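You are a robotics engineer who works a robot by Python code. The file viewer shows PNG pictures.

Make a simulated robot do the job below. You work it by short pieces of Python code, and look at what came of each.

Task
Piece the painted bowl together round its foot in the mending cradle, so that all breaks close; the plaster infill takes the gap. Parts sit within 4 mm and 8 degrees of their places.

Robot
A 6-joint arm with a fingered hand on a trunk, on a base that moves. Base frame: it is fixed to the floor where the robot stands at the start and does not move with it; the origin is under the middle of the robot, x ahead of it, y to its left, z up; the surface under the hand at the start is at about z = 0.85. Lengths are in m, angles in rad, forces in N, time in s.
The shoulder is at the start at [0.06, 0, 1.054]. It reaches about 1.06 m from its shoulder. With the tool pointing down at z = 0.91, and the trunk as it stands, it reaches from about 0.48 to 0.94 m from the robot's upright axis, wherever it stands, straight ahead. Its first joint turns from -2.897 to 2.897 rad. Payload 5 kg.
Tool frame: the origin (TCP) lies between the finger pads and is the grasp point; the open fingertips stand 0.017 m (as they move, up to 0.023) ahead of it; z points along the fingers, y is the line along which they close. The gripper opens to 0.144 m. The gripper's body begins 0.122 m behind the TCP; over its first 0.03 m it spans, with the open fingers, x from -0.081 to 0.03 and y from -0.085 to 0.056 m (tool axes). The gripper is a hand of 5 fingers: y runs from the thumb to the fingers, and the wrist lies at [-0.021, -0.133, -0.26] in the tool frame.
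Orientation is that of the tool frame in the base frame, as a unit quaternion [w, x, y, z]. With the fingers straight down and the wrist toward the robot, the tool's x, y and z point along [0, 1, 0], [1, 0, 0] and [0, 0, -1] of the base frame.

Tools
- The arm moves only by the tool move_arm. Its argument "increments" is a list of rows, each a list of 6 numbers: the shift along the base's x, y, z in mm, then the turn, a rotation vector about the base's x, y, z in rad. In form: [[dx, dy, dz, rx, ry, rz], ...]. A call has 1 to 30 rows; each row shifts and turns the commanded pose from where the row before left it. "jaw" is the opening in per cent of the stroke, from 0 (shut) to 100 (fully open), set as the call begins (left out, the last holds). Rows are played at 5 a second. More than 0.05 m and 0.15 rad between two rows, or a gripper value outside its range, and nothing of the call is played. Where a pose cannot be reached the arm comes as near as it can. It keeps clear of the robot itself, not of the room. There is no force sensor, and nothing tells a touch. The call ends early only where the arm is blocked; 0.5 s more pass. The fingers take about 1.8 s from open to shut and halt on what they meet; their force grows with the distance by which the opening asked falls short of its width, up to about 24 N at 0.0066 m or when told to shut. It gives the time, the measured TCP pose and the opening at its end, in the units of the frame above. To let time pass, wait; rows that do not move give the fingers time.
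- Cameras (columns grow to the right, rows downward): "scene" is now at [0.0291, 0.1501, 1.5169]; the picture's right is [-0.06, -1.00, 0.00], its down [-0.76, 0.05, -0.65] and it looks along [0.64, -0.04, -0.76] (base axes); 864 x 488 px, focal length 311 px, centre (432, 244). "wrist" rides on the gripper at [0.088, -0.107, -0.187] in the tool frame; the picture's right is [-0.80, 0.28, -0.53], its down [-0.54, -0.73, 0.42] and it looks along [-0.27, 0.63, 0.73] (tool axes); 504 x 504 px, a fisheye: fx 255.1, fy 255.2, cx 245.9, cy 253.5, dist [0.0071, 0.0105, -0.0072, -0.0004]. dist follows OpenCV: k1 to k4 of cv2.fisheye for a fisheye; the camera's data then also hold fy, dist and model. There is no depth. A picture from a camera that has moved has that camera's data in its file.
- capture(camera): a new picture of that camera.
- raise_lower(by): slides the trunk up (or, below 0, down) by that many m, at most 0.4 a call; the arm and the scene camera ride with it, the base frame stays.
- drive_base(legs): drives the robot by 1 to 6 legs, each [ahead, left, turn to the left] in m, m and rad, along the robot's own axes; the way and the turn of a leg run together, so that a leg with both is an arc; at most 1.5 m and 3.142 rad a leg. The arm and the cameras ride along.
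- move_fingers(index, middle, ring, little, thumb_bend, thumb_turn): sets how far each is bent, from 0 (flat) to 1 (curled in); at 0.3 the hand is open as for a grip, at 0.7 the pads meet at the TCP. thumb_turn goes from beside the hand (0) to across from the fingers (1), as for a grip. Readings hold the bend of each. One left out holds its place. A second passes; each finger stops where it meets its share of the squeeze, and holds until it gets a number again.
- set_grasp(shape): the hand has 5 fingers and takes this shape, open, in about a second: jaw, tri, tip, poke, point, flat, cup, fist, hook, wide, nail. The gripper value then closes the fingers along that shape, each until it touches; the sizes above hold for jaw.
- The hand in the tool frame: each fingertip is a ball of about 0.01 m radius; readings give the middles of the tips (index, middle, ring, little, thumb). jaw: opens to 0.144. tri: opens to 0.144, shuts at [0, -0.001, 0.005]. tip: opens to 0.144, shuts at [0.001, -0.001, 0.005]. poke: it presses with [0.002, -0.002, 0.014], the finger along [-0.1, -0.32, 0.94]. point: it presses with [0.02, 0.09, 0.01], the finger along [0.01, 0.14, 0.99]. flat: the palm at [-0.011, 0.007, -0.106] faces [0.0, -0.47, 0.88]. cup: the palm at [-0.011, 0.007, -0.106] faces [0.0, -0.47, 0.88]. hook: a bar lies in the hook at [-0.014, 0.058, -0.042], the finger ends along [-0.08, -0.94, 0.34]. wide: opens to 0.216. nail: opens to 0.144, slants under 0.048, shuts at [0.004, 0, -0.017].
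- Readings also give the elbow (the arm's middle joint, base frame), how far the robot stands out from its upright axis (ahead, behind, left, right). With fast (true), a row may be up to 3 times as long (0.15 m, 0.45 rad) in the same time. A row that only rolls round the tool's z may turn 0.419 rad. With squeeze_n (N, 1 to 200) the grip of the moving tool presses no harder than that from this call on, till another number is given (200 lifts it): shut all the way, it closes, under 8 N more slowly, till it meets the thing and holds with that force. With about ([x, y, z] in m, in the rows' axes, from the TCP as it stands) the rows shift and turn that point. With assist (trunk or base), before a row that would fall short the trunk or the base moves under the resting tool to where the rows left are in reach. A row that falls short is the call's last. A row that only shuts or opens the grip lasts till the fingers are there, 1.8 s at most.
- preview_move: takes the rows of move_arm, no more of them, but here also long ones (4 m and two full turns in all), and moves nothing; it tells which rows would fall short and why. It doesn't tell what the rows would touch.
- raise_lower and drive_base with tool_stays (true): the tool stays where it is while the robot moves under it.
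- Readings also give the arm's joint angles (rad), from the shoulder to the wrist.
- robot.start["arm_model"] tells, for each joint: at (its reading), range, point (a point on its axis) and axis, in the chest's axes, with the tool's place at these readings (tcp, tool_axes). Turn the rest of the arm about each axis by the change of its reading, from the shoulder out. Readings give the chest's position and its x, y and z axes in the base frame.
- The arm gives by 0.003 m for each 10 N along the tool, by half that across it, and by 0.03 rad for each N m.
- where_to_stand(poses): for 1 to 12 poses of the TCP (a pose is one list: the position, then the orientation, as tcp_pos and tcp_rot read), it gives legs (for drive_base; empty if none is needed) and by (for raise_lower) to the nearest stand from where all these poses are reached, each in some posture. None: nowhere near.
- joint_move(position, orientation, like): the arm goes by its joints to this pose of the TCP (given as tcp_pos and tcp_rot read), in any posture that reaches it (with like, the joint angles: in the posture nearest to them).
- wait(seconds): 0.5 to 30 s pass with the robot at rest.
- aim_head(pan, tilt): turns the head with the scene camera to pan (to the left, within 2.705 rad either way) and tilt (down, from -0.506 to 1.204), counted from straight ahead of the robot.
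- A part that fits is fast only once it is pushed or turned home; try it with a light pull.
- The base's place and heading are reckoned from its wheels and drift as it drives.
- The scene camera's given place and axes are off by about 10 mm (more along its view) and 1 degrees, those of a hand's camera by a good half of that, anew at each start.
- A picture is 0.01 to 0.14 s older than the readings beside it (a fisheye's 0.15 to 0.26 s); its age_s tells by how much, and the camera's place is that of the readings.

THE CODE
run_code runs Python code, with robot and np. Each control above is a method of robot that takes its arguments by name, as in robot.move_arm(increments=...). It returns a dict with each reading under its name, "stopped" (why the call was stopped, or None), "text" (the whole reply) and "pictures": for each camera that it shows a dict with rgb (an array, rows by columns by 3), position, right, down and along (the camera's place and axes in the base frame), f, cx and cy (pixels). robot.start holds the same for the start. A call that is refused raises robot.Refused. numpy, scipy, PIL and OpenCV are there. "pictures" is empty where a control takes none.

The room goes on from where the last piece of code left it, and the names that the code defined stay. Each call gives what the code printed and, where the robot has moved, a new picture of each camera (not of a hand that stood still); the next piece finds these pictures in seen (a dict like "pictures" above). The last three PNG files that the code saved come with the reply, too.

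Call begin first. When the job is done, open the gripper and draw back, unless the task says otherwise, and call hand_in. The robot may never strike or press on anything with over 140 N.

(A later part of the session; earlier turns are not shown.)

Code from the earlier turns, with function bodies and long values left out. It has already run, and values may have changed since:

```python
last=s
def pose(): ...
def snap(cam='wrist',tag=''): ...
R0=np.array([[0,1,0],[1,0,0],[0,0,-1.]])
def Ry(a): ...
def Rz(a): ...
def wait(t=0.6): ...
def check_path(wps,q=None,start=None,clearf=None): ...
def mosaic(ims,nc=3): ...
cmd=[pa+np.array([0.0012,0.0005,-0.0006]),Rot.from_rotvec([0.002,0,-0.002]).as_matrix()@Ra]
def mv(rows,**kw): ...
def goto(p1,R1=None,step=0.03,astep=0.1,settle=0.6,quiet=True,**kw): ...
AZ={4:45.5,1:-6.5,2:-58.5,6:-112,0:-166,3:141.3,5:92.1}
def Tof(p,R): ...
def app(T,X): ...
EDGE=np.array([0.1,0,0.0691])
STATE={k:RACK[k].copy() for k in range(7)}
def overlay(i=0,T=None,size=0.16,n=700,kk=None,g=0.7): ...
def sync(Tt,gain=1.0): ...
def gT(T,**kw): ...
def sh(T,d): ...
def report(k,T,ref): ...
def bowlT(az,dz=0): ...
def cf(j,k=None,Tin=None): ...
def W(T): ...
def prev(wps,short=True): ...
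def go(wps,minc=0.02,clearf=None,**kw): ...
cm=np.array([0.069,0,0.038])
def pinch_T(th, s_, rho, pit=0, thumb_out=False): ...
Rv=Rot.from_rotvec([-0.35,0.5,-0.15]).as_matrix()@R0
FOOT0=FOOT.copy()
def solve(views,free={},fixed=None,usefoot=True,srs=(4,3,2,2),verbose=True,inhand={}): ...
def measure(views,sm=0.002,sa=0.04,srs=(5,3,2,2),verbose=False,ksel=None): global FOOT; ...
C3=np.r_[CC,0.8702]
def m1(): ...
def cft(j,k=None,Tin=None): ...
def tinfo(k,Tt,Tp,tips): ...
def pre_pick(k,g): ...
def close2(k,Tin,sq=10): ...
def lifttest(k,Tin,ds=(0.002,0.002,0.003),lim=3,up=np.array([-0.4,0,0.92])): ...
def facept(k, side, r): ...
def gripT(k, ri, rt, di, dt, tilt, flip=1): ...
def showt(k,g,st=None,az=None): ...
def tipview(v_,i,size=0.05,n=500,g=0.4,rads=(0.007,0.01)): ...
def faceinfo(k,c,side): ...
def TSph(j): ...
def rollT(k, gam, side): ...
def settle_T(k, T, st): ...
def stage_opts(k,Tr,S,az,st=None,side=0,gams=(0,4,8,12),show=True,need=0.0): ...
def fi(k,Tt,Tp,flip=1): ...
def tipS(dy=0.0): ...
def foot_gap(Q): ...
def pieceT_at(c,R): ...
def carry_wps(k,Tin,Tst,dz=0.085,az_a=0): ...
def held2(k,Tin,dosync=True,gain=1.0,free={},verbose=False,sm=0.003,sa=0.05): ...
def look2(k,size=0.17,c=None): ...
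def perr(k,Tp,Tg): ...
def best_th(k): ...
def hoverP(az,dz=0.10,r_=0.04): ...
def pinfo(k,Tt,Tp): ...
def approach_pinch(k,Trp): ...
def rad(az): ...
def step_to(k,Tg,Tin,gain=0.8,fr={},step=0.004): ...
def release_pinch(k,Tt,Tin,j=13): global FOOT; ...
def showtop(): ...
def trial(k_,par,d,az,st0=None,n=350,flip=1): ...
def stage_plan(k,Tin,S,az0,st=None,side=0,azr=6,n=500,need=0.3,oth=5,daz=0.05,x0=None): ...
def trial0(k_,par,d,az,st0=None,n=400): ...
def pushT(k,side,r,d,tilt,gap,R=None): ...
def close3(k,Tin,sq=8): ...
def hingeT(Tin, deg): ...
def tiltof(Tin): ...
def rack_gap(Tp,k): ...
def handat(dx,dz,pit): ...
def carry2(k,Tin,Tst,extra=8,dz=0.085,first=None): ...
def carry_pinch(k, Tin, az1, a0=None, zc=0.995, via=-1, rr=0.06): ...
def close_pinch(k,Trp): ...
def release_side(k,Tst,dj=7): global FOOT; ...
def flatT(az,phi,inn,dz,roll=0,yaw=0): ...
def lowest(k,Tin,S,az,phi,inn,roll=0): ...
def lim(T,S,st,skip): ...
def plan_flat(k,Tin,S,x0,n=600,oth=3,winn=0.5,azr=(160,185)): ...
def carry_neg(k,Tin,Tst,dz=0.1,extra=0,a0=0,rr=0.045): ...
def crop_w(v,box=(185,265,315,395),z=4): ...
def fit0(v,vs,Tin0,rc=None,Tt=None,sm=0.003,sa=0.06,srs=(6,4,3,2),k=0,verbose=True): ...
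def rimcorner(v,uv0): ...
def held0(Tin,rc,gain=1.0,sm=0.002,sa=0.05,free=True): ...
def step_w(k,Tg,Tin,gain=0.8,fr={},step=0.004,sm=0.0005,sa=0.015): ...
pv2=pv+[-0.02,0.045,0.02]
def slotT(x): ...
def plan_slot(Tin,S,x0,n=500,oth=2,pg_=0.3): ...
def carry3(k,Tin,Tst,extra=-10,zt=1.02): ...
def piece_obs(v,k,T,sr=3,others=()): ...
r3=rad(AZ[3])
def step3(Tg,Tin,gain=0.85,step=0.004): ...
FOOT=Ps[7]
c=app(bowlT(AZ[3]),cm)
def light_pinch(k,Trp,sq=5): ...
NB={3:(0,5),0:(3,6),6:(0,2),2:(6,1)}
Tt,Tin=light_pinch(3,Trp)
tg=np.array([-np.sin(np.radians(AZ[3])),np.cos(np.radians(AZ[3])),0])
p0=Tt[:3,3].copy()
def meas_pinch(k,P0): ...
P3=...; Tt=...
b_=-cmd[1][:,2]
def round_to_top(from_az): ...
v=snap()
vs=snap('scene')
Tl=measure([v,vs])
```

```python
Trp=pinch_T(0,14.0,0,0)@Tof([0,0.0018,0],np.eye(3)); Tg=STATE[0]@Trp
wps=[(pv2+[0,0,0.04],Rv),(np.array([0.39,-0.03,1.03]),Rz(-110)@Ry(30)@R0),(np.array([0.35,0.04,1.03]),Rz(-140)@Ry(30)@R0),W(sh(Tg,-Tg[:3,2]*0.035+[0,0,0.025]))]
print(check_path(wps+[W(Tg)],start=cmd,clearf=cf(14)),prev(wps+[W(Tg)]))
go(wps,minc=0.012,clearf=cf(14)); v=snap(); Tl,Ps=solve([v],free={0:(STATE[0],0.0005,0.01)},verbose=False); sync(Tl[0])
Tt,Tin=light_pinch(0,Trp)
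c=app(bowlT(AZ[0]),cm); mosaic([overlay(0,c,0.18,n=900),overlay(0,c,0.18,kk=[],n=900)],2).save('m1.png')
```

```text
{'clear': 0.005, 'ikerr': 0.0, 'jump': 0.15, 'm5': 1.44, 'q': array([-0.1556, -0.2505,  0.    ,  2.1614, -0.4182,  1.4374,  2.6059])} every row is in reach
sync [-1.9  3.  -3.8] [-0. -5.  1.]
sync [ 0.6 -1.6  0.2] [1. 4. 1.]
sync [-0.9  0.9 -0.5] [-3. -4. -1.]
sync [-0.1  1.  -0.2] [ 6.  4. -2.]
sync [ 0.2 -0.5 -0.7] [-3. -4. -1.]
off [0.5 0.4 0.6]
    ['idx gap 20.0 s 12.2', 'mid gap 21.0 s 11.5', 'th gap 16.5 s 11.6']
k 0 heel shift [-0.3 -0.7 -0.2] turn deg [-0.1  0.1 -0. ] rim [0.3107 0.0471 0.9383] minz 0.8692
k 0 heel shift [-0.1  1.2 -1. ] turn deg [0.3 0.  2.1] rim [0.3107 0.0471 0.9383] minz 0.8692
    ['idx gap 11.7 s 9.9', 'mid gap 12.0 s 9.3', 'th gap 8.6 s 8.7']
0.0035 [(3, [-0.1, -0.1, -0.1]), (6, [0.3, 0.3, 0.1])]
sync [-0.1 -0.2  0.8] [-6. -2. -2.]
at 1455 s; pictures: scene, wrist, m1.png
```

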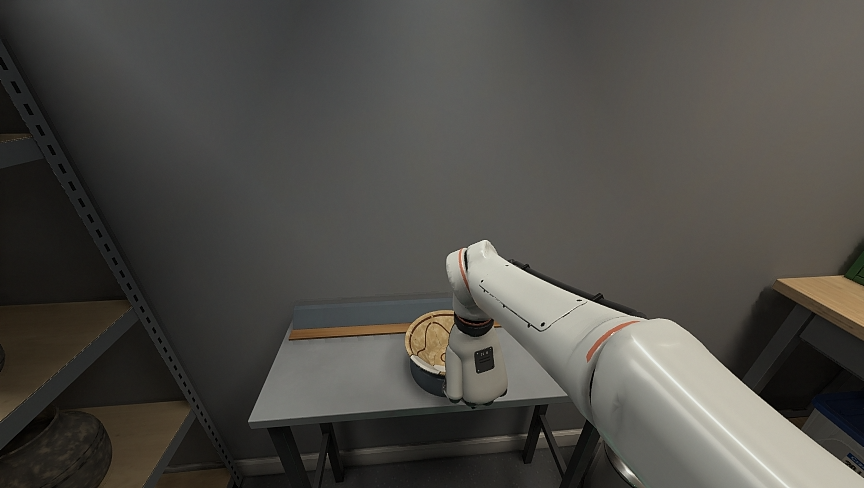

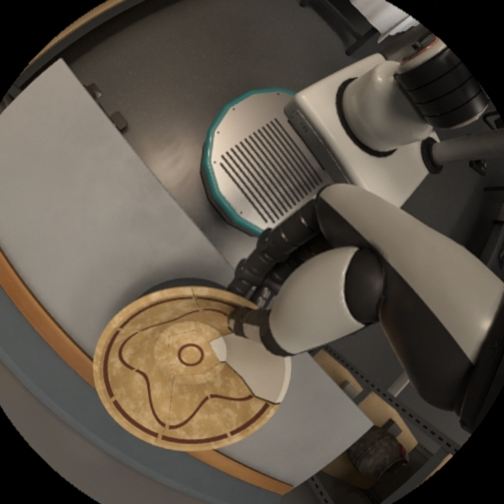

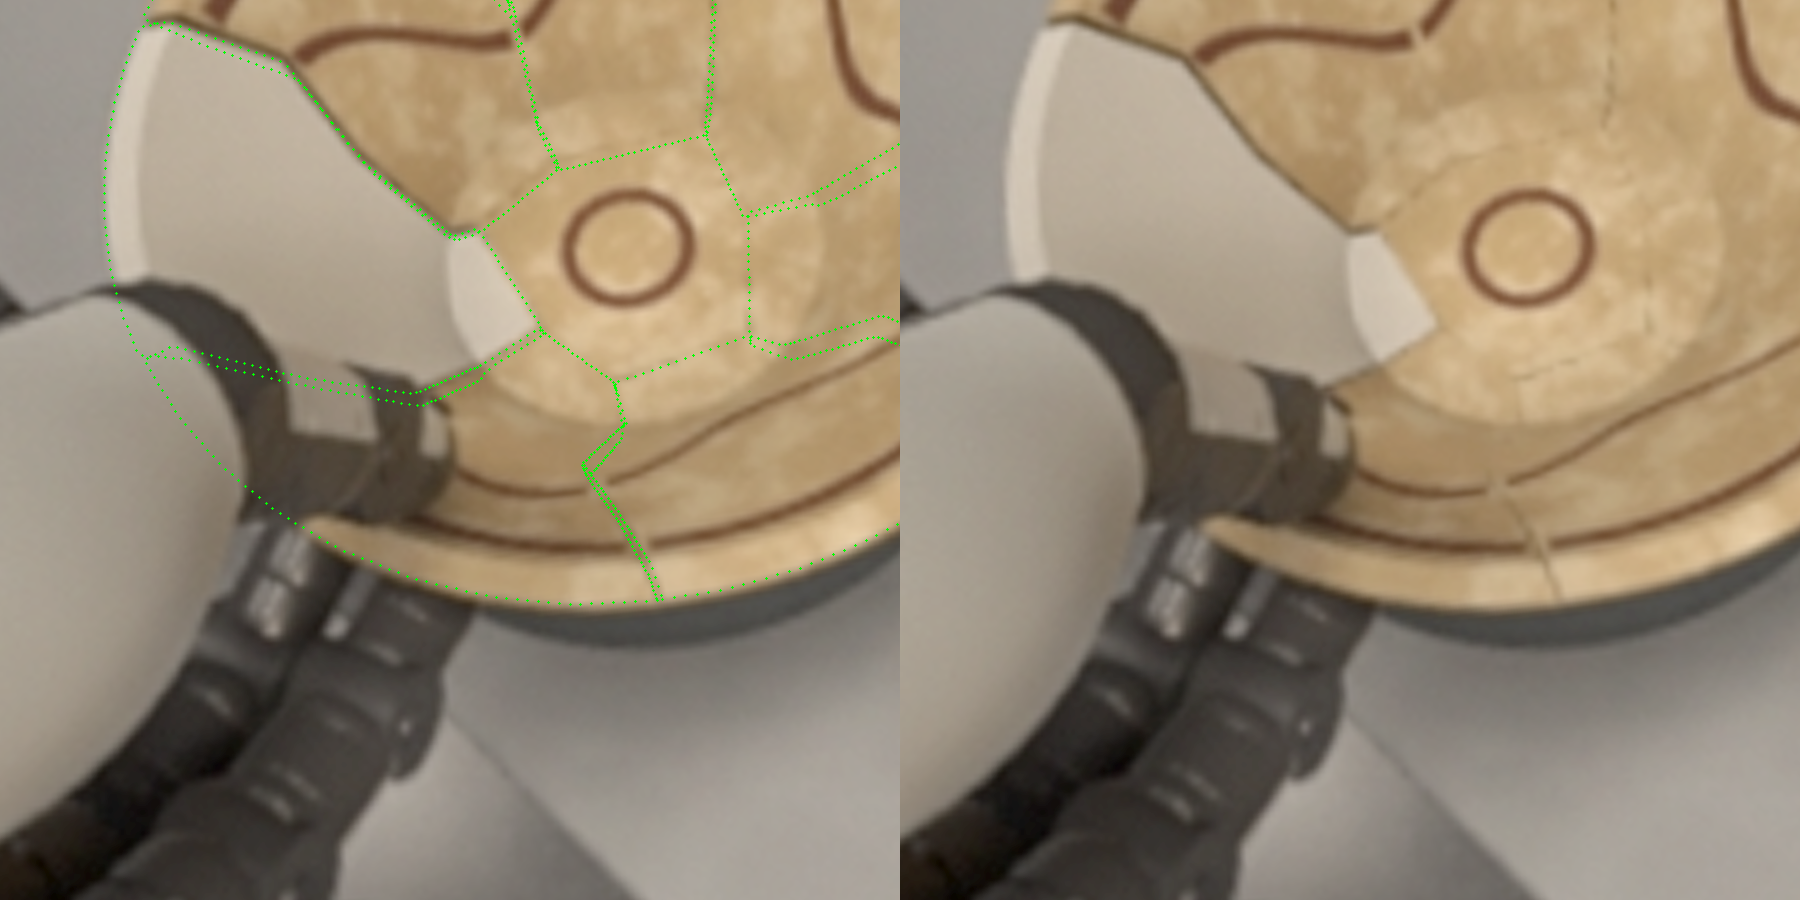

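```python
def turn_about_axis(deg,dz=0.0):
    R=Rz(deg); T=Tof(C3-R@C3,R)@Tof(*cmd); gT(sh(T,[0,0,dz]),step=0.001)
P0=Tt@Tin
for i in range(2):
    turn_about_axis(-0.5,0.0001); Tt,P0=meas_pinch(0,P0); D=np.linalg.inv(bowlT(AZ[0]))@P0; print('    centre',((app(D,cm)-cm)*1000).round(1),'rim',((app(D,EDGE)-EDGE)*1000).round(1))
mosaic([overlay(0,c,0.18,n=900),overlay(0,c,0.18,kk=[],n=900)],2).save('m1.png')
```

```text
k 0 heel shift [-0.3  1.1 -1.5] turn deg [ 0.5 -0.1  1.9] rim [0.311  0.0477 0.9379] minz 0.8686
     [(3, [-0.1, -0.1, -0.1]), (6, [0.2, 0.3, 0.2])] foot [ 0.3 -0. ]
    centre [-0.4  1.6 -1.5] rim [-0.4  2.3 -1.4]
k 0 heel shift [-0.8  0.4 -1.8] turn deg [0.4 0.2 1. ] rim [0.3107 0.0491 0.9373] minz 0.8683
     [(3, [-0.1, -0.0, -0.2]), (6, [0.2, 0.3, 0.1])] foot [ 0.3 -0. ]
    centre [-0.7  0.6 -1.8] rim [-0.6  0.9 -2. ]
at 1457 s; pictures: scene, wrist, m1.png
```

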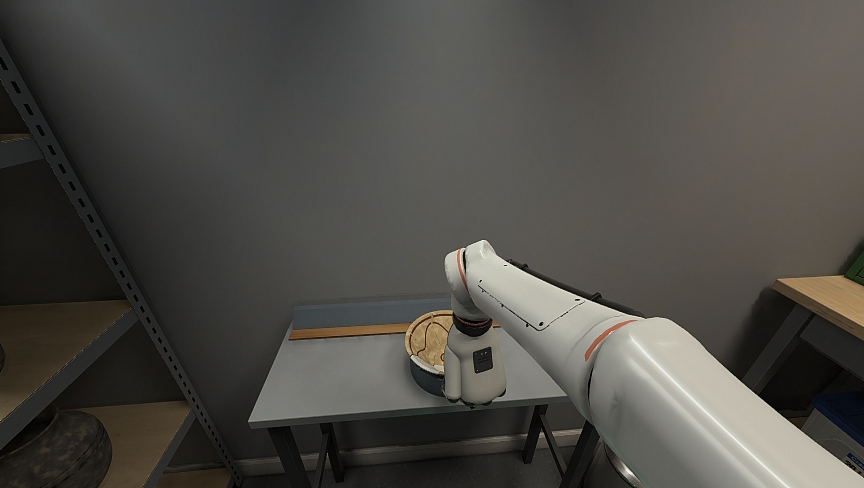

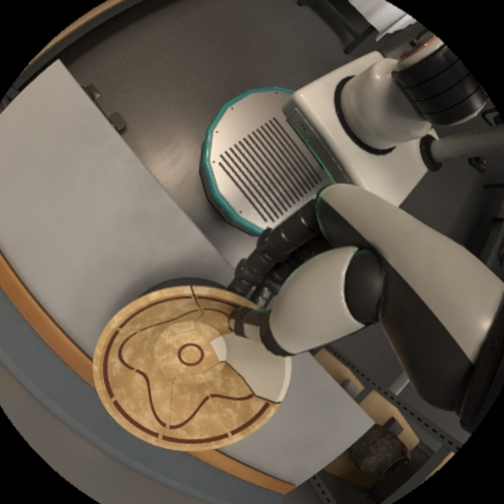

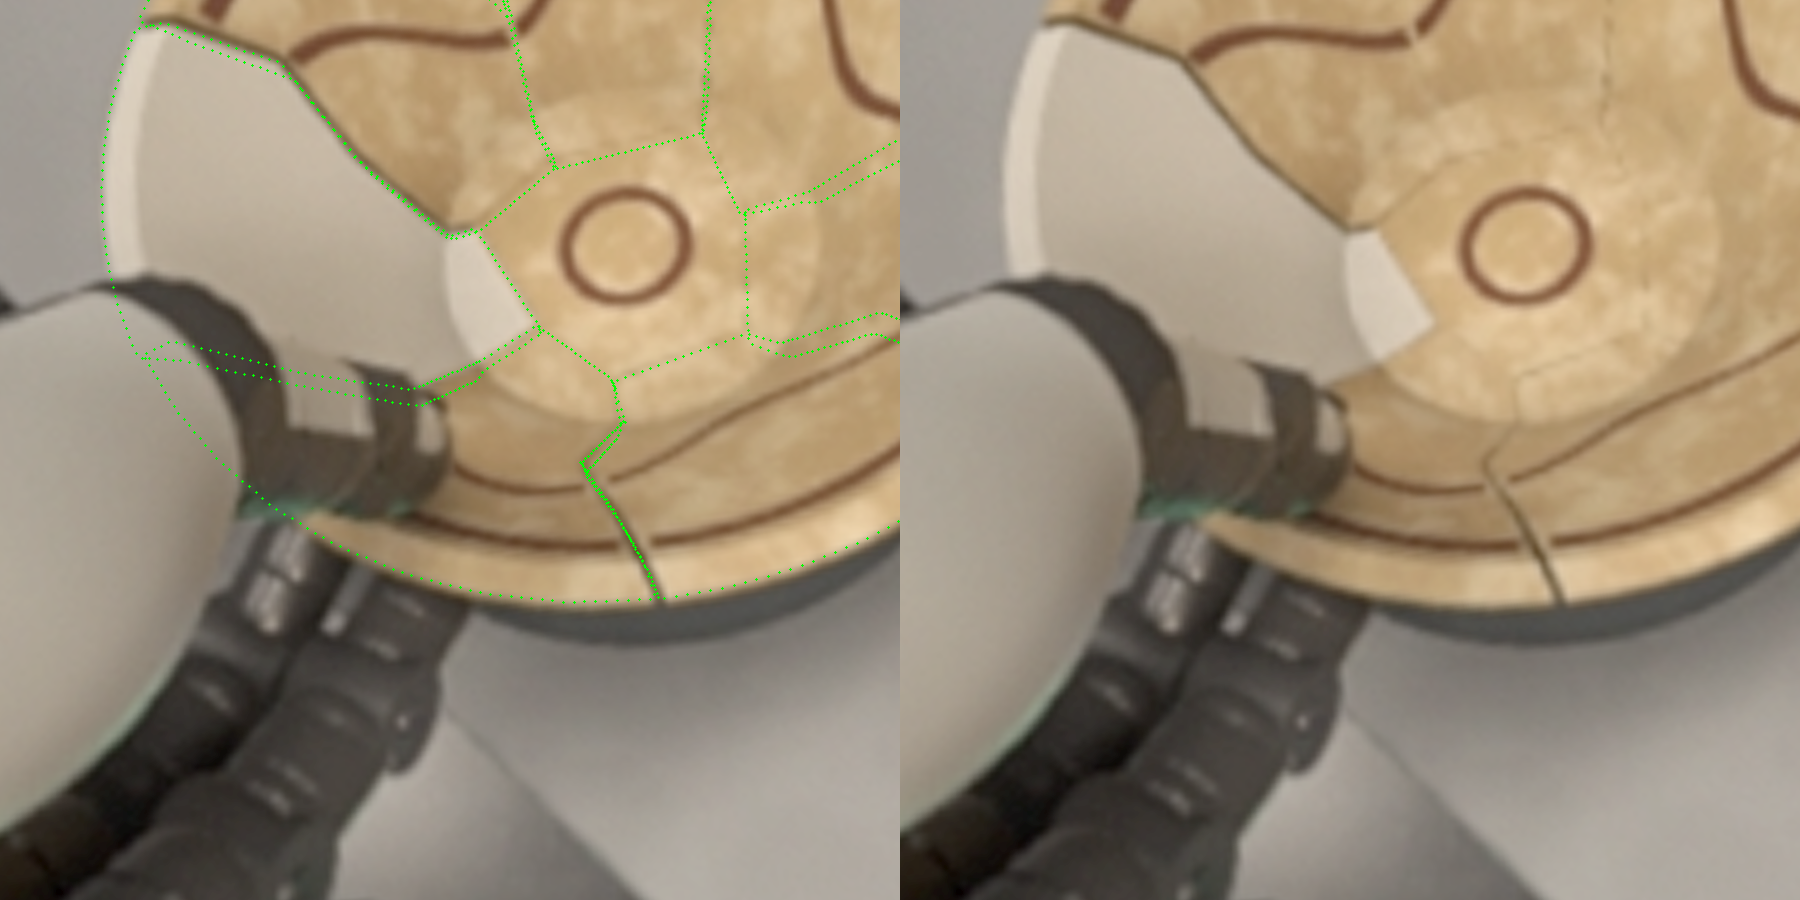

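```python
mv([[0]*6]*3,jaw=13); wait(0.8)
goto(cmd[0]-cmd[1][:,2]*0.03,step=0.006,settle=0); goto(cmd[0]+[0,0,0.04])
STATE[0]=bowlT(AZ[0]+0.6)
round_to_top(-1)
v=snap(); vs=snap('scene'); Tl=measure([v,vs]); showtop()
```

```text
err mm [ 0.8 -3.   4.3] mrad [-3.  7.  2.]
err mm [4.6 0.7 2.8] mrad [-2. -1.  8.]
foot off mm [ 0.3 -0.4] deg -0.5
 k 1 centre [-0.5  0.2  0.4] heel [-0.2 -0.   0.2] rim [-0.8  0.5  0.6] deg [-0.  -0.5  0.5] max vertex 1.4
 k 4 centre [-0.7 -0.1  0.6] heel [-0.3 -0.4  0.4] rim [-1.   0.1  1. ] deg [-0.3 -0.6  0.1] max vertex 1.5
 k 2 centre [-0.2  0.5  0.3] heel [ 0.2  0.4 -0. ] rim [-0.6  0.7  0.6] deg [ 0.2 -0.7  0.6] max vertex 1.4
 k 6 centre [ 0.2  1.6 -0.2] heel [ 0.3  1.3 -0.3] rim [ 0.1  2.1 -0.1] deg [ 0.4 -0.2  1.4] max vertex 2.2
 k 5 centre [-0.7 -0.6  0.3] heel [-0.6 -0.7  0.3] rim [-0.7 -0.6  0.4] deg [-0.4 -0.1 -0.4] max vertex 1.3
 k 0 centre [ 0.   1.7 -0.6] heel [-0.2  1.5 -0.5] rim [ 0.2  2.  -0.7] deg [0.2 0.3 0.8] max vertex 2.1
 k 3 centre [-0.4  0.8 -0.3] heel [-1.3  1.2  0.3] rim [ 0.4  0.5 -1.1] deg [ 0.3  1.4 -0.4] max vertex 2.0
at 1472 s; pictures: scene, wrist, m1.png
```

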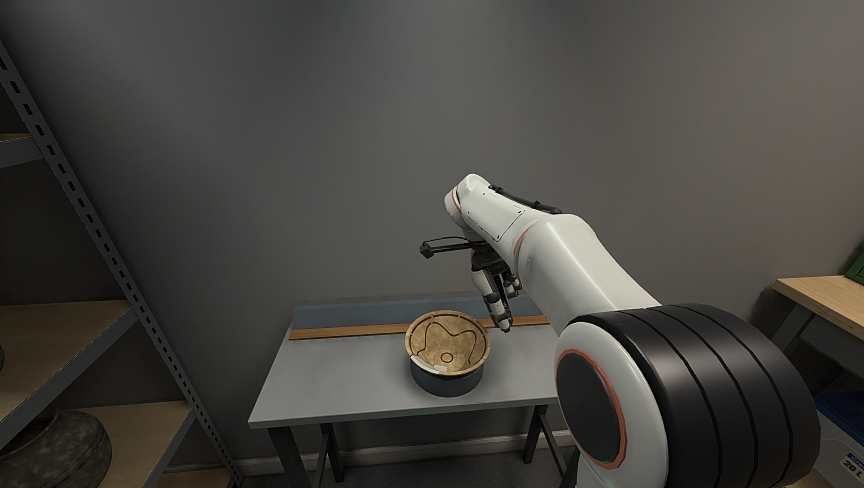

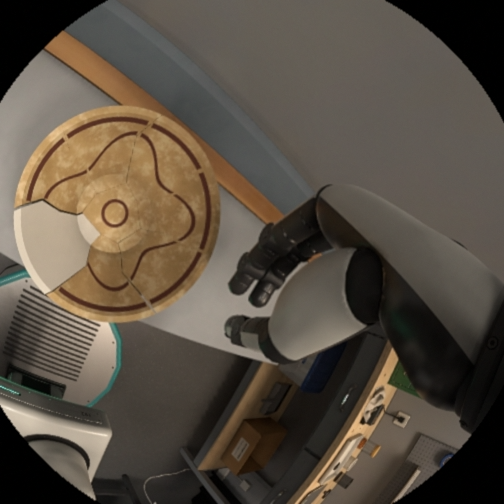

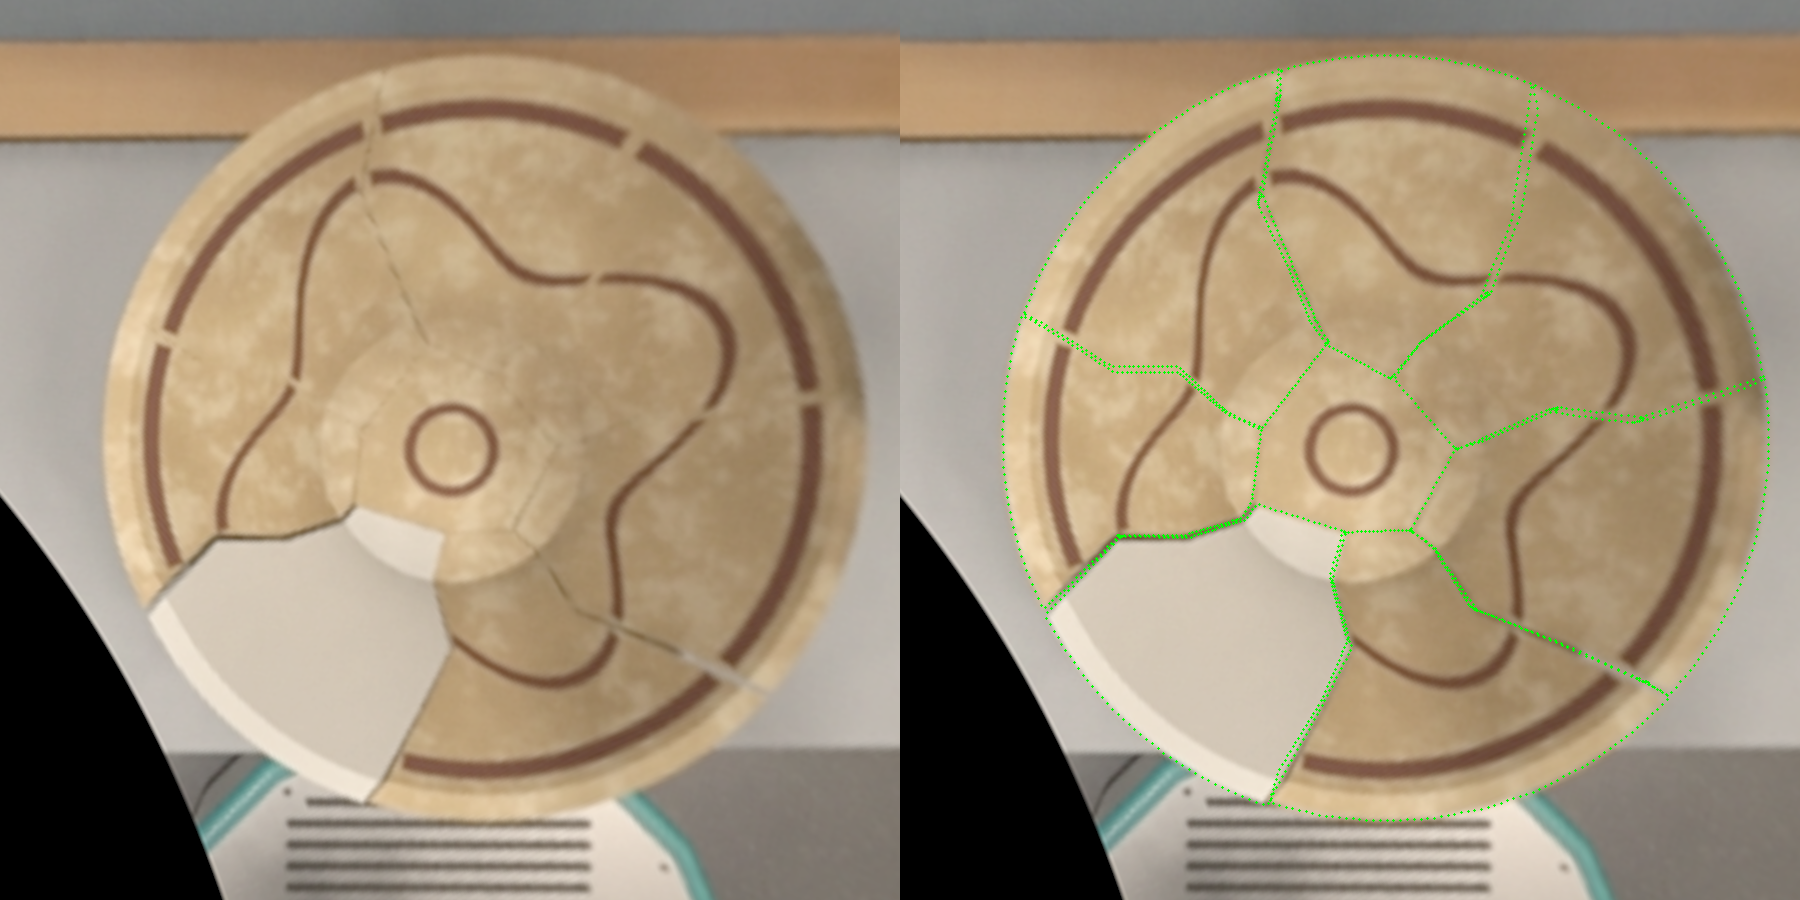

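```python
print(AZ,NB[6],last['gripper_width'])
Trp=pinch_T(0,14,0,0)@Tof([0,0.0015,0],np.eye(3))
Tg=STATE[6]@Trp; back=-Tg[:3,2]
print(Tg.round(3))
Th=sh(Tg,back*0.04+np.array([0,0,0.03]))
wps=[(pv2+[0,0,0.04],Rv),(np.array([0.39,-0.03,1.03]),Rz(-110)@Ry(30)@R0),(Th[:3,3],Th[:3,:3]),(sh(Tg,back*0.035)[:3,3],Tg[:3,:3])]
print(check_path(wps,start=(cmd[0],cmd[1]),clearf=cf(14))); print(prev(wps))
```

```text
{4: 45.5, 1: -6.5, 2: -58.5, 6: -112, 0: -166, 3: 141.3, 5: 92.1} (0, 2) 0.0166
[[ 0.936 -0.274  0.221  0.374]
 [-0.352 -0.741  0.571 -0.014]
 [ 0.008 -0.613 -0.79   0.933]
 [ 0.     0.     0.     1.   ]]
{'clear': 0.0187, 'ikerr': 0.0, 'jump': 0.11, 'm5': 1.53, 'q': array([ 0.1858, -0.0672,  0.    ,  1.9158, -0.4339,  1.5264,  1.2952])}
every row is in reach
at 1472 s; pictures: scene, wrist
```

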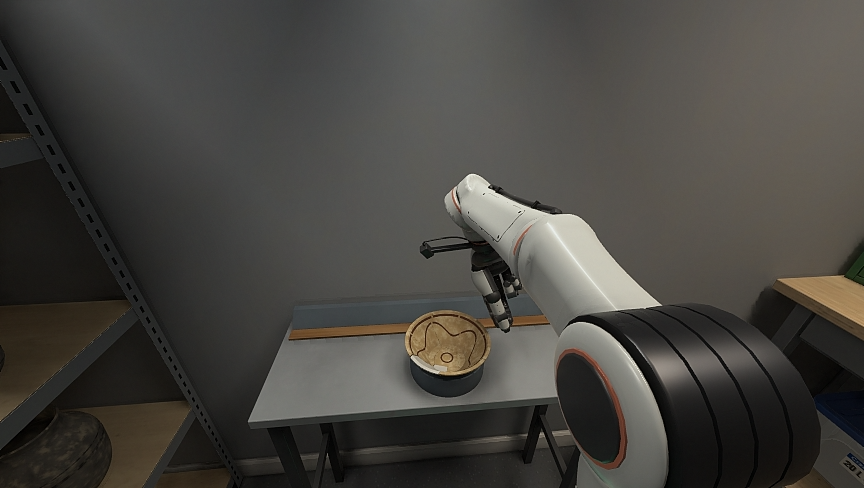

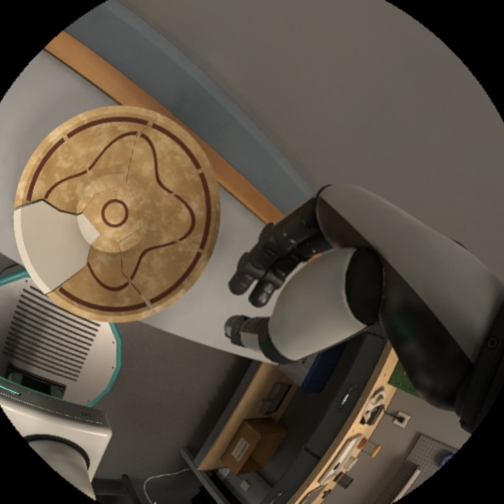

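```python
mv([[0]*6]*3,jaw=15); wait(0.5)
go(wps,minc=0.012,clearf=cf(15))
v=snap(); vs=snap('scene'); Tl,Ps=solve([v,vs],free={6:(STATE[6],0.001,0.02),0:(STATE[0],0.001,0.02),2:(STATE[2],0.001,0.02),7:(FOOT,0.0005,0.01)},verbose=False)
for m in (0,6,2): report(m,Ps[m],bowlT(AZ[m]))
print((Tl[0][:3,3]-cmd[0])*1000,last['gripper_width'])
```

```text
err mm [ 4.4 -0.5  2.4] mrad [ 0. -8.  6.]
k 0 heel shift [-0.3  1.3 -0. ] turn deg [0.1 0.1 1. ] rim [0.3106 0.0478 0.9391] minz 0.8701
k 6 heel shift [ 0.2  1.1 -0.1] turn deg [ 0.2 -0.4  1.4] rim [ 0.3716 -0.0193  0.9396] minz 0.8699
k 2 heel shift [ 0.2  0.5 -0. ] turn deg [ 0.4 -0.7  0.6] rim [ 0.4595 -0.0104  0.9399] minz 0.8699
[ 1.5878 -0.7579  1.864 ] 0.0195
at 1481 s; pictures: scene, wrist
```

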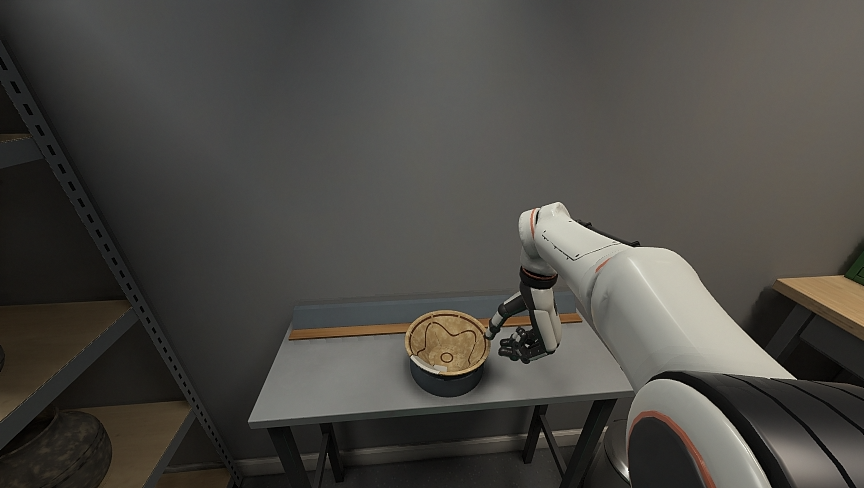

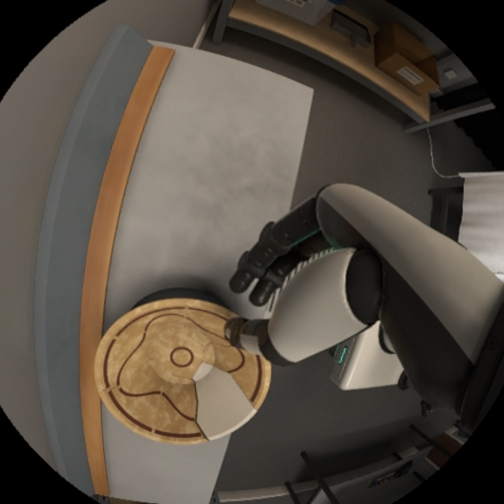

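```python
sync(Tl[0],0.9)
Tt,Tin=light_pinch(6,Trp)
P0=Tt@Tin
```

```text
sync [ 1.6 -0.8  1.9] [-6.  4.  0.]
sync [ 1.1 -1.1 -0.6] [ 0. -2.  3.]
sync [-1.8  0.8 -1.3] [ 1. -2.  3.]
sync [-0.5 -0.1  0.1] [ 1.  1. -5.]
sync [-0.1  0.2  0.5] [1. 1. 3.]
off [-0.1 -0.4 -0.3]
    ['idx gap 20.1 s 10.6', 'mid gap 19.7 s 10.5', 'th gap 19.1 s 11.0']
k 6 heel shift [ 0.  -0.2  0.6] turn deg [-0.   0.2  0.2] rim [ 0.3714 -0.0199  0.9396] minz 0.8704
k 6 heel shift [0.4 1.1 0.3] turn deg [0.4 0.  1.6] rim [ 0.3714 -0.0199  0.9396] minz 0.8704
    ['idx gap 12.3 s 12.7', 'mid gap 11.3 s 11.3', 'th gap 7.4 s 10.4']
0.0031 [(0, [0.0, 0.1, 0.2]), (2, [0.1, 0.0, -0.1])]
sync [ 0.6 -0.4 -1.1] [0. 2. 3.]
at 1490 s; pictures: scene, wrist
```

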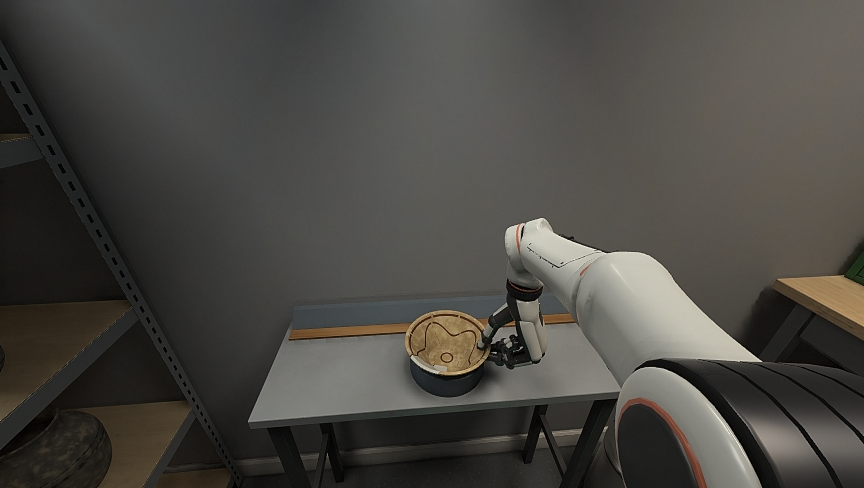

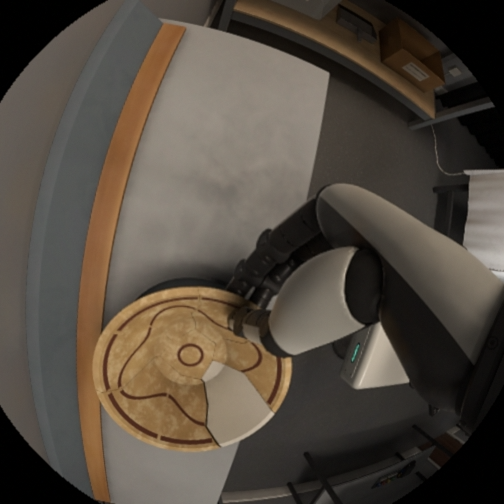

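```python
Tt,P0=meas_pinch(6,P0)
for i in range(2):
    turn_about_axis(-0.4); Tt,P0=meas_pinch(6,P0)
```

```text
k 6 heel shift [0.4 1.  0.5] turn deg [0.3 0.  1.6] rim [ 0.3714 -0.0199  0.9398] minz 0.8706
     [(0, [0.0, 0.1, 0.3]), (2, [0.1, 0.0, -0.1])] foot [ 0.3 -0.3]
k 6 heel shift [0.7 1.  0.5] turn deg [ 0.3 -0.4  1.2] rim [ 0.3711 -0.0196  0.9402] minz 0.8705
     [(0, [-0.0, 0.1, 0.3]), (2, [0.1, 0.0, -0.1])] foot [ 0.3 -0.3]
k 6 heel shift [0.7 1.1 0.7] turn deg [ 0.9 -0.4 -0. ] rim [ 0.3695 -0.019   0.9403] minz 0.8705
     [(0, [0.1, 0.2, 0.3]), (2, [0.1, 0.0, -0.1])] foot [ 0.3 -0.3]
at 1492 s; pictures: scene, wrist
```

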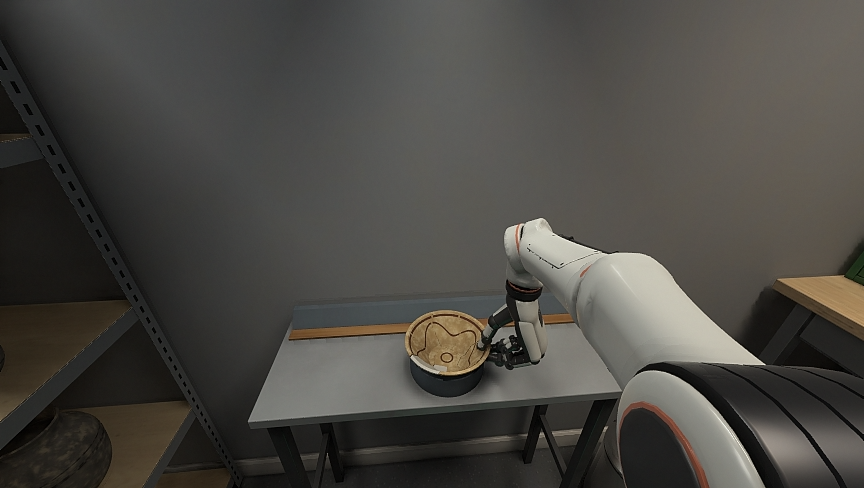

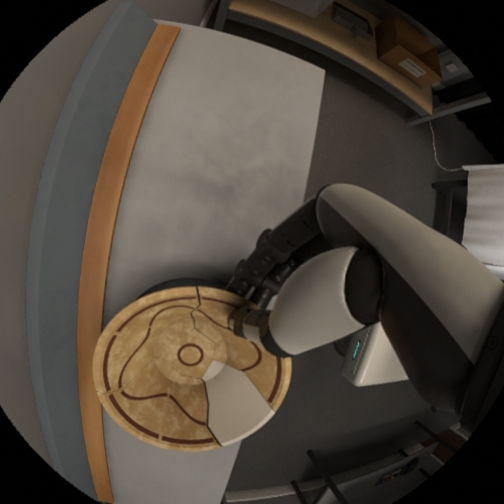

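```python
mv([[0]*6]*3,jaw=14); wait(0.8)
goto(cmd[0]-cmd[1][:,2]*0.03,step=0.006,settle=0); goto(cmd[0]+[0,0,0.04])
STATE[6]=bowlT(AZ[6]+0.5)
go([(np.array([0.39,-0.03,1.03]),Rz(-110)@Ry(30)@R0),(pv2+[0,0,0.04],Rv),(pv2,Rv)],minc=0.015,clearf=cf(14))
v=snap(); vs=snap('scene'); Tl=measure([v,vs]); showtop()
```

```text
err mm [ 5.2 -1.5  1.6] mrad [-4. -1. -3.]
foot off mm [ 0.4 -0.1] deg -0.4
 k 1 centre [-0.5  0.5  0.3] heel [-0.1  0.3  0.1] rim [-0.8  0.8  0.6] deg [-0.1 -0.6  0.5] max vertex 1.4
 k 4 centre [-0.4  0.   0.7] heel [ 0.  -0.3  0.4] rim [-0.8  0.3  1.1] deg [-0.4 -0.7  0.1] max vertex 1.5
 k 2 centre [-0.4  0.7  0.2] heel [ 0.1  0.5 -0.1] rim [-0.8  0.9  0.6] deg [ 0.1 -0.7  0.6] max vertex 1.7
 k 6 centre [ 0.   0.4 -0.2] heel [ 0.2  0.5 -0.3] rim [-0.1  0.4 -0.1] deg [ 0.3 -0.2  0.3] max vertex 0.7
 k 5 centre [-0.4 -0.7  0.3] heel [-0.4 -0.8  0.3] rim [-0.5 -0.7  0.3] deg [-0.5 -0.1 -0.5] max vertex 1.1
 k 0 centre [-0.2  1.3 -0.4] heel [-0.3  1.2 -0.4] rim [-0.1  1.7 -0.6] deg [0.3 0.2 0.9] max vertex 1.8
 k 3 centre [-0.3  0.6 -0.6] heel [-1.3  0.8  0.1] rim [ 0.5  0.2 -1.4] deg [ 0.1  1.6 -0.5] max vertex 1.8
at 1504 s; pictures: scene, wrist, m1.png
```

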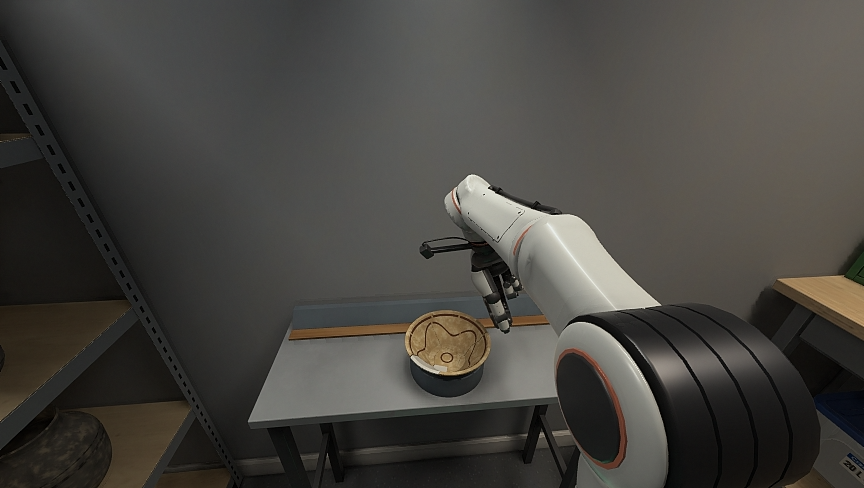

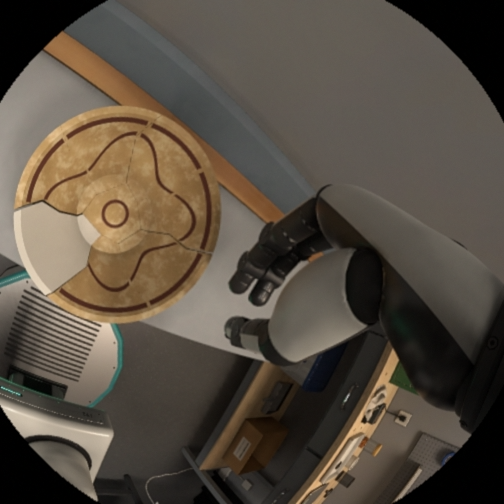

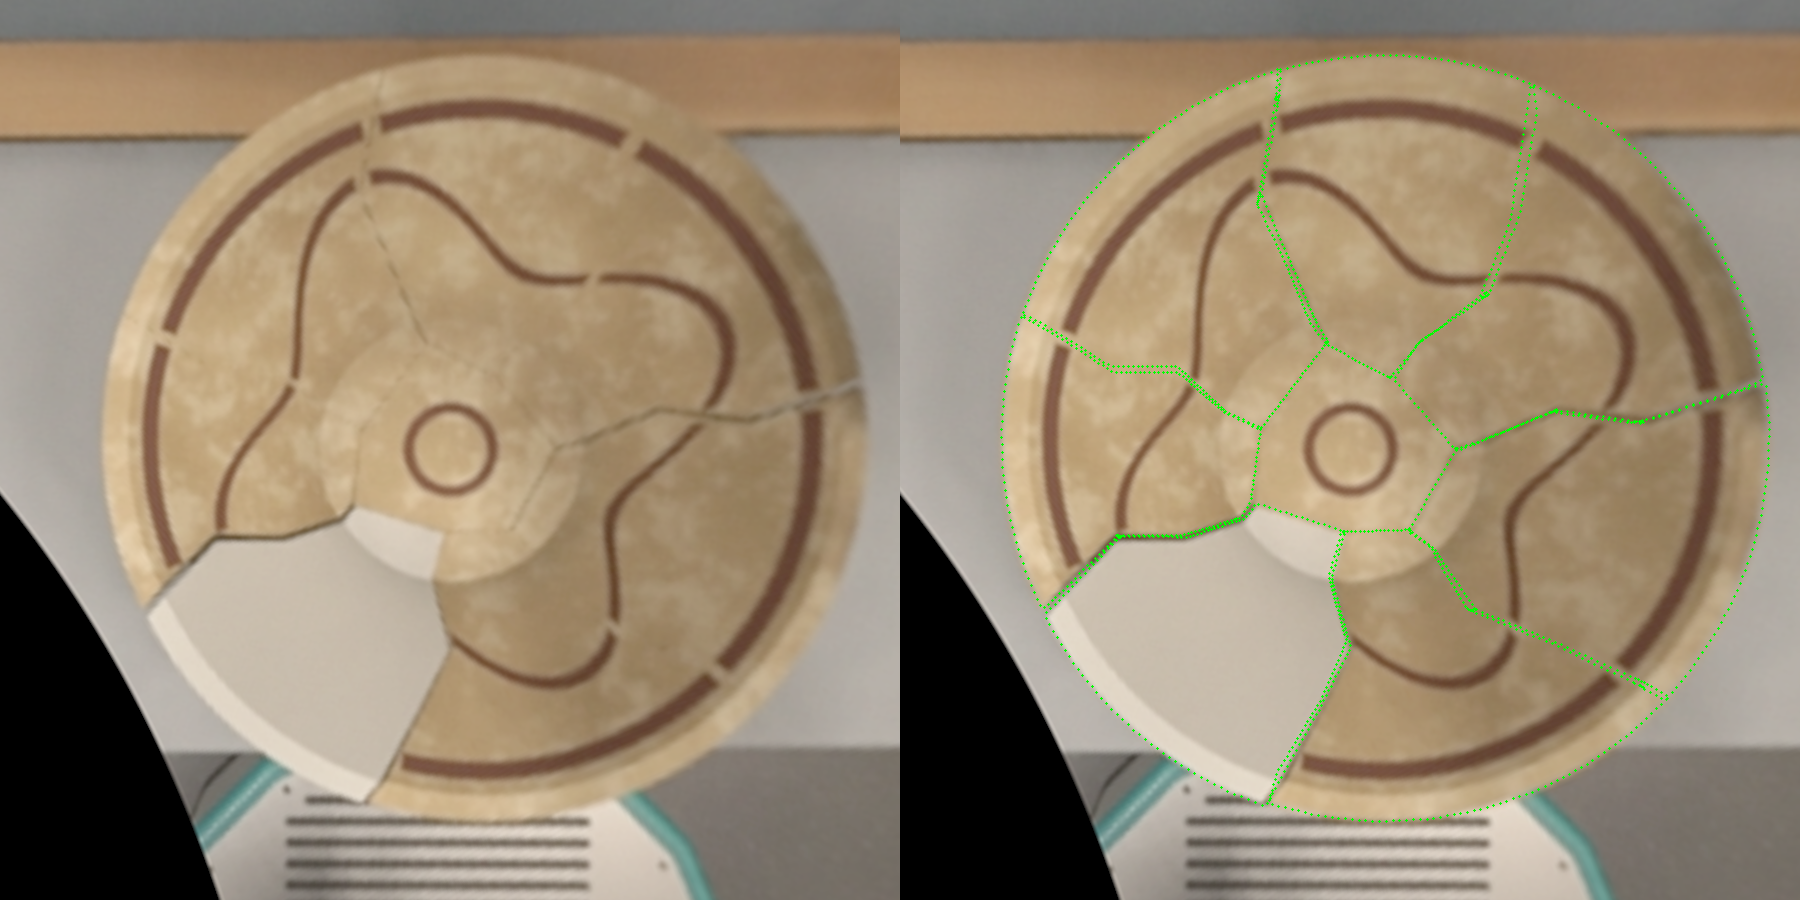

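```python
print(cmd[0],Rv.round(2))
wps=[(pv2+[0,0,0.08],Rv),(pv2+[-0.04,-0.10,0.13],Rv)]
print(check_path(wps,start=(cmd[0],cmd[1]),clearf=cf(14))); print(prev(wps))
go(wps,minc=0.015,clearf=cf(14))
print('gap with open hand',cf(100)(cmd[0],cmd[1]))
mv([[0]*6]*5,jaw=100); wait(3)
print(last['gripper_width'],pose()[0])
v=snap(); vs=snap('scene'); Tl=measure([v,vs])
from PIL import Image
im=robot.capture(camera='scene')['pictures']['scene']['rgb']
Image.fromarray(np.asarray(im)[280:420,370:530].astype('uint8')).resize((1120,980),Image.BICUBIC).save('fin.png')
```

```text
[ 0.3872 -0.0473  0.995 ] [[ 0.06  0.87 -0.49]
 [ 0.93 -0.22 -0.29]
 [-0.36 -0.44 -0.82]]
{'clear': 0.1004, 'ikerr': 0.0, 'jump': 0.12, 'm5': 1.66, 'q': array([ 0.1401,  0.0258,  0.    ,  1.4311, -0.9216,  1.8098, -0.6834])}
every row is in reach
gap with open hand 0.135
0.1366 [ 0.3496 -0.1465  1.1285]
foot off mm [ 0.1 -0.4] deg -0.9
 k 1 centre [-0.6  0.   0.4] heel [-0.4 -0.2  0.2] rim [-0.9  0.3  0.6] deg [-0.1 -0.4  0.5] max vertex 1.3
 k 4 centre [-1.  -0.2  0.9] heel [-0.5 -0.4  0.7] rim [-1.3 -0.1  1.3] deg [-0.1 -0.7  0.1] max vertex 1.9
 k 2 centre [-0.2  0.4  0.1] heel [-0.2  0.4  0.1] rim [-0.2  0.5  0.1] deg [0.5 0.  0.7] max vertex 1.1
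 k 6 centre [0.4 0.3 0.4] heel [0.5 0.5 0.3] rim [0.3 0.2 0.4] deg [ 0.5 -0.1  0.3] max vertex 0.8
 k 5 centre [-0.7 -0.5 -0.1] heel [-0.8 -0.6 -0. ] rim [-0.6 -0.4 -0.2] deg [-0.5  0.2 -0.3] max vertex 1.1
 k 0 centre [ 0.1  1.6 -0.8] heel [-0.2  1.  -0.6] rim [ 0.3  2.4 -1. ] deg [-0.1  0.4  1.3] max vertex 2.7
 k 3 centre [0.  1.2 0.2] heel [-0.9  1.6  0.8] rim [ 0.8  0.8 -0.6] deg [ 0.6  1.4 -0.1] max vertex 2.4
at 1518 s; pictures: scene, wrist, fin.png
```

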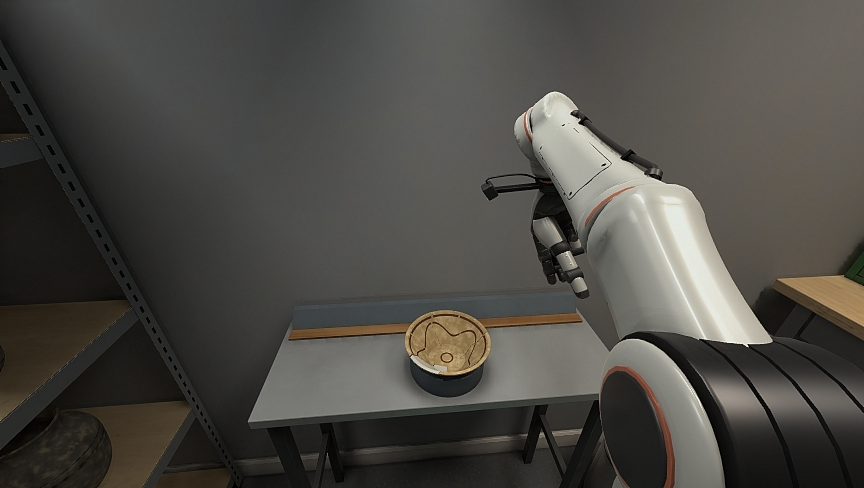

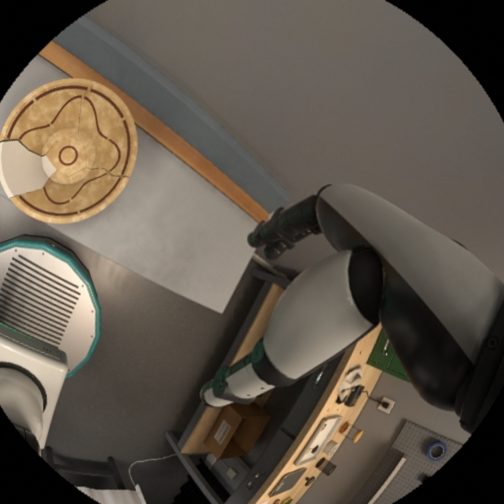

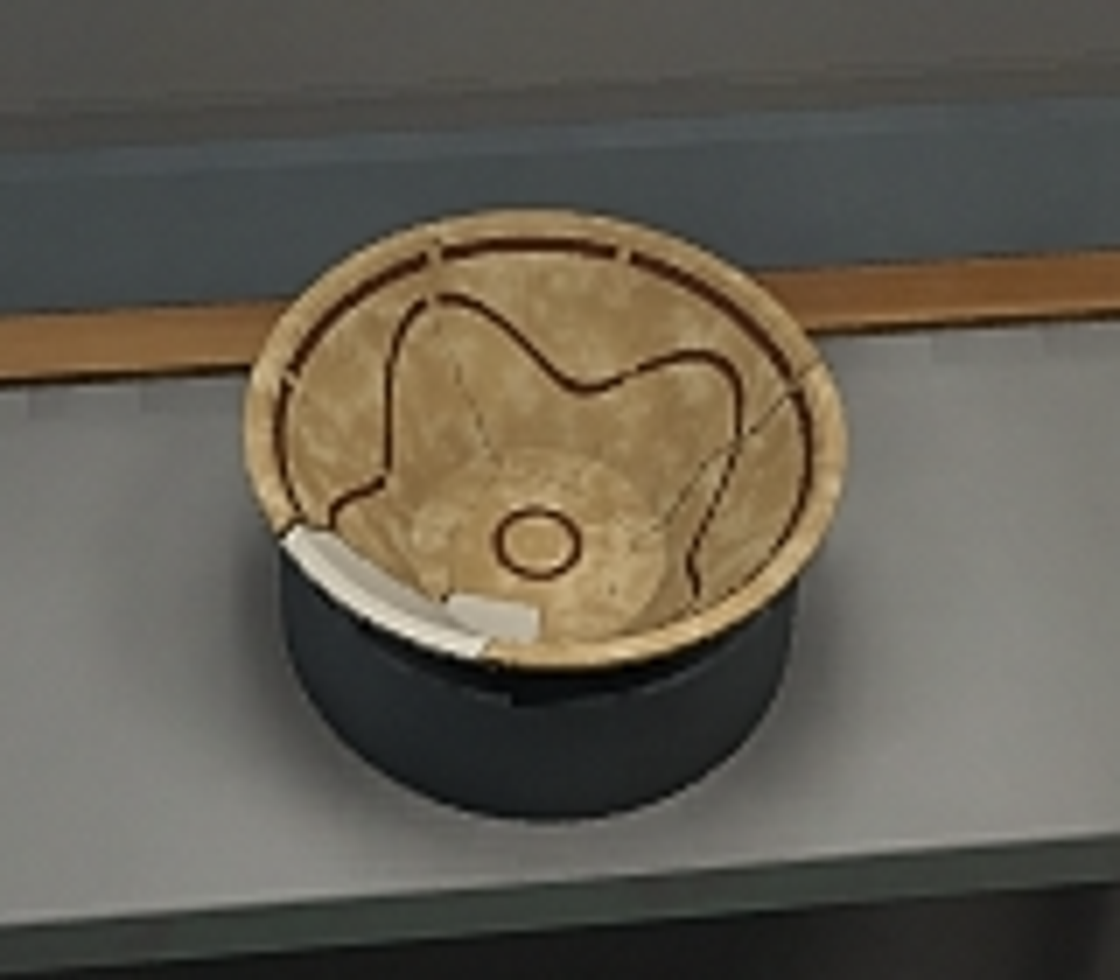

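Request:
hand_in()

```text
Handed in.
```

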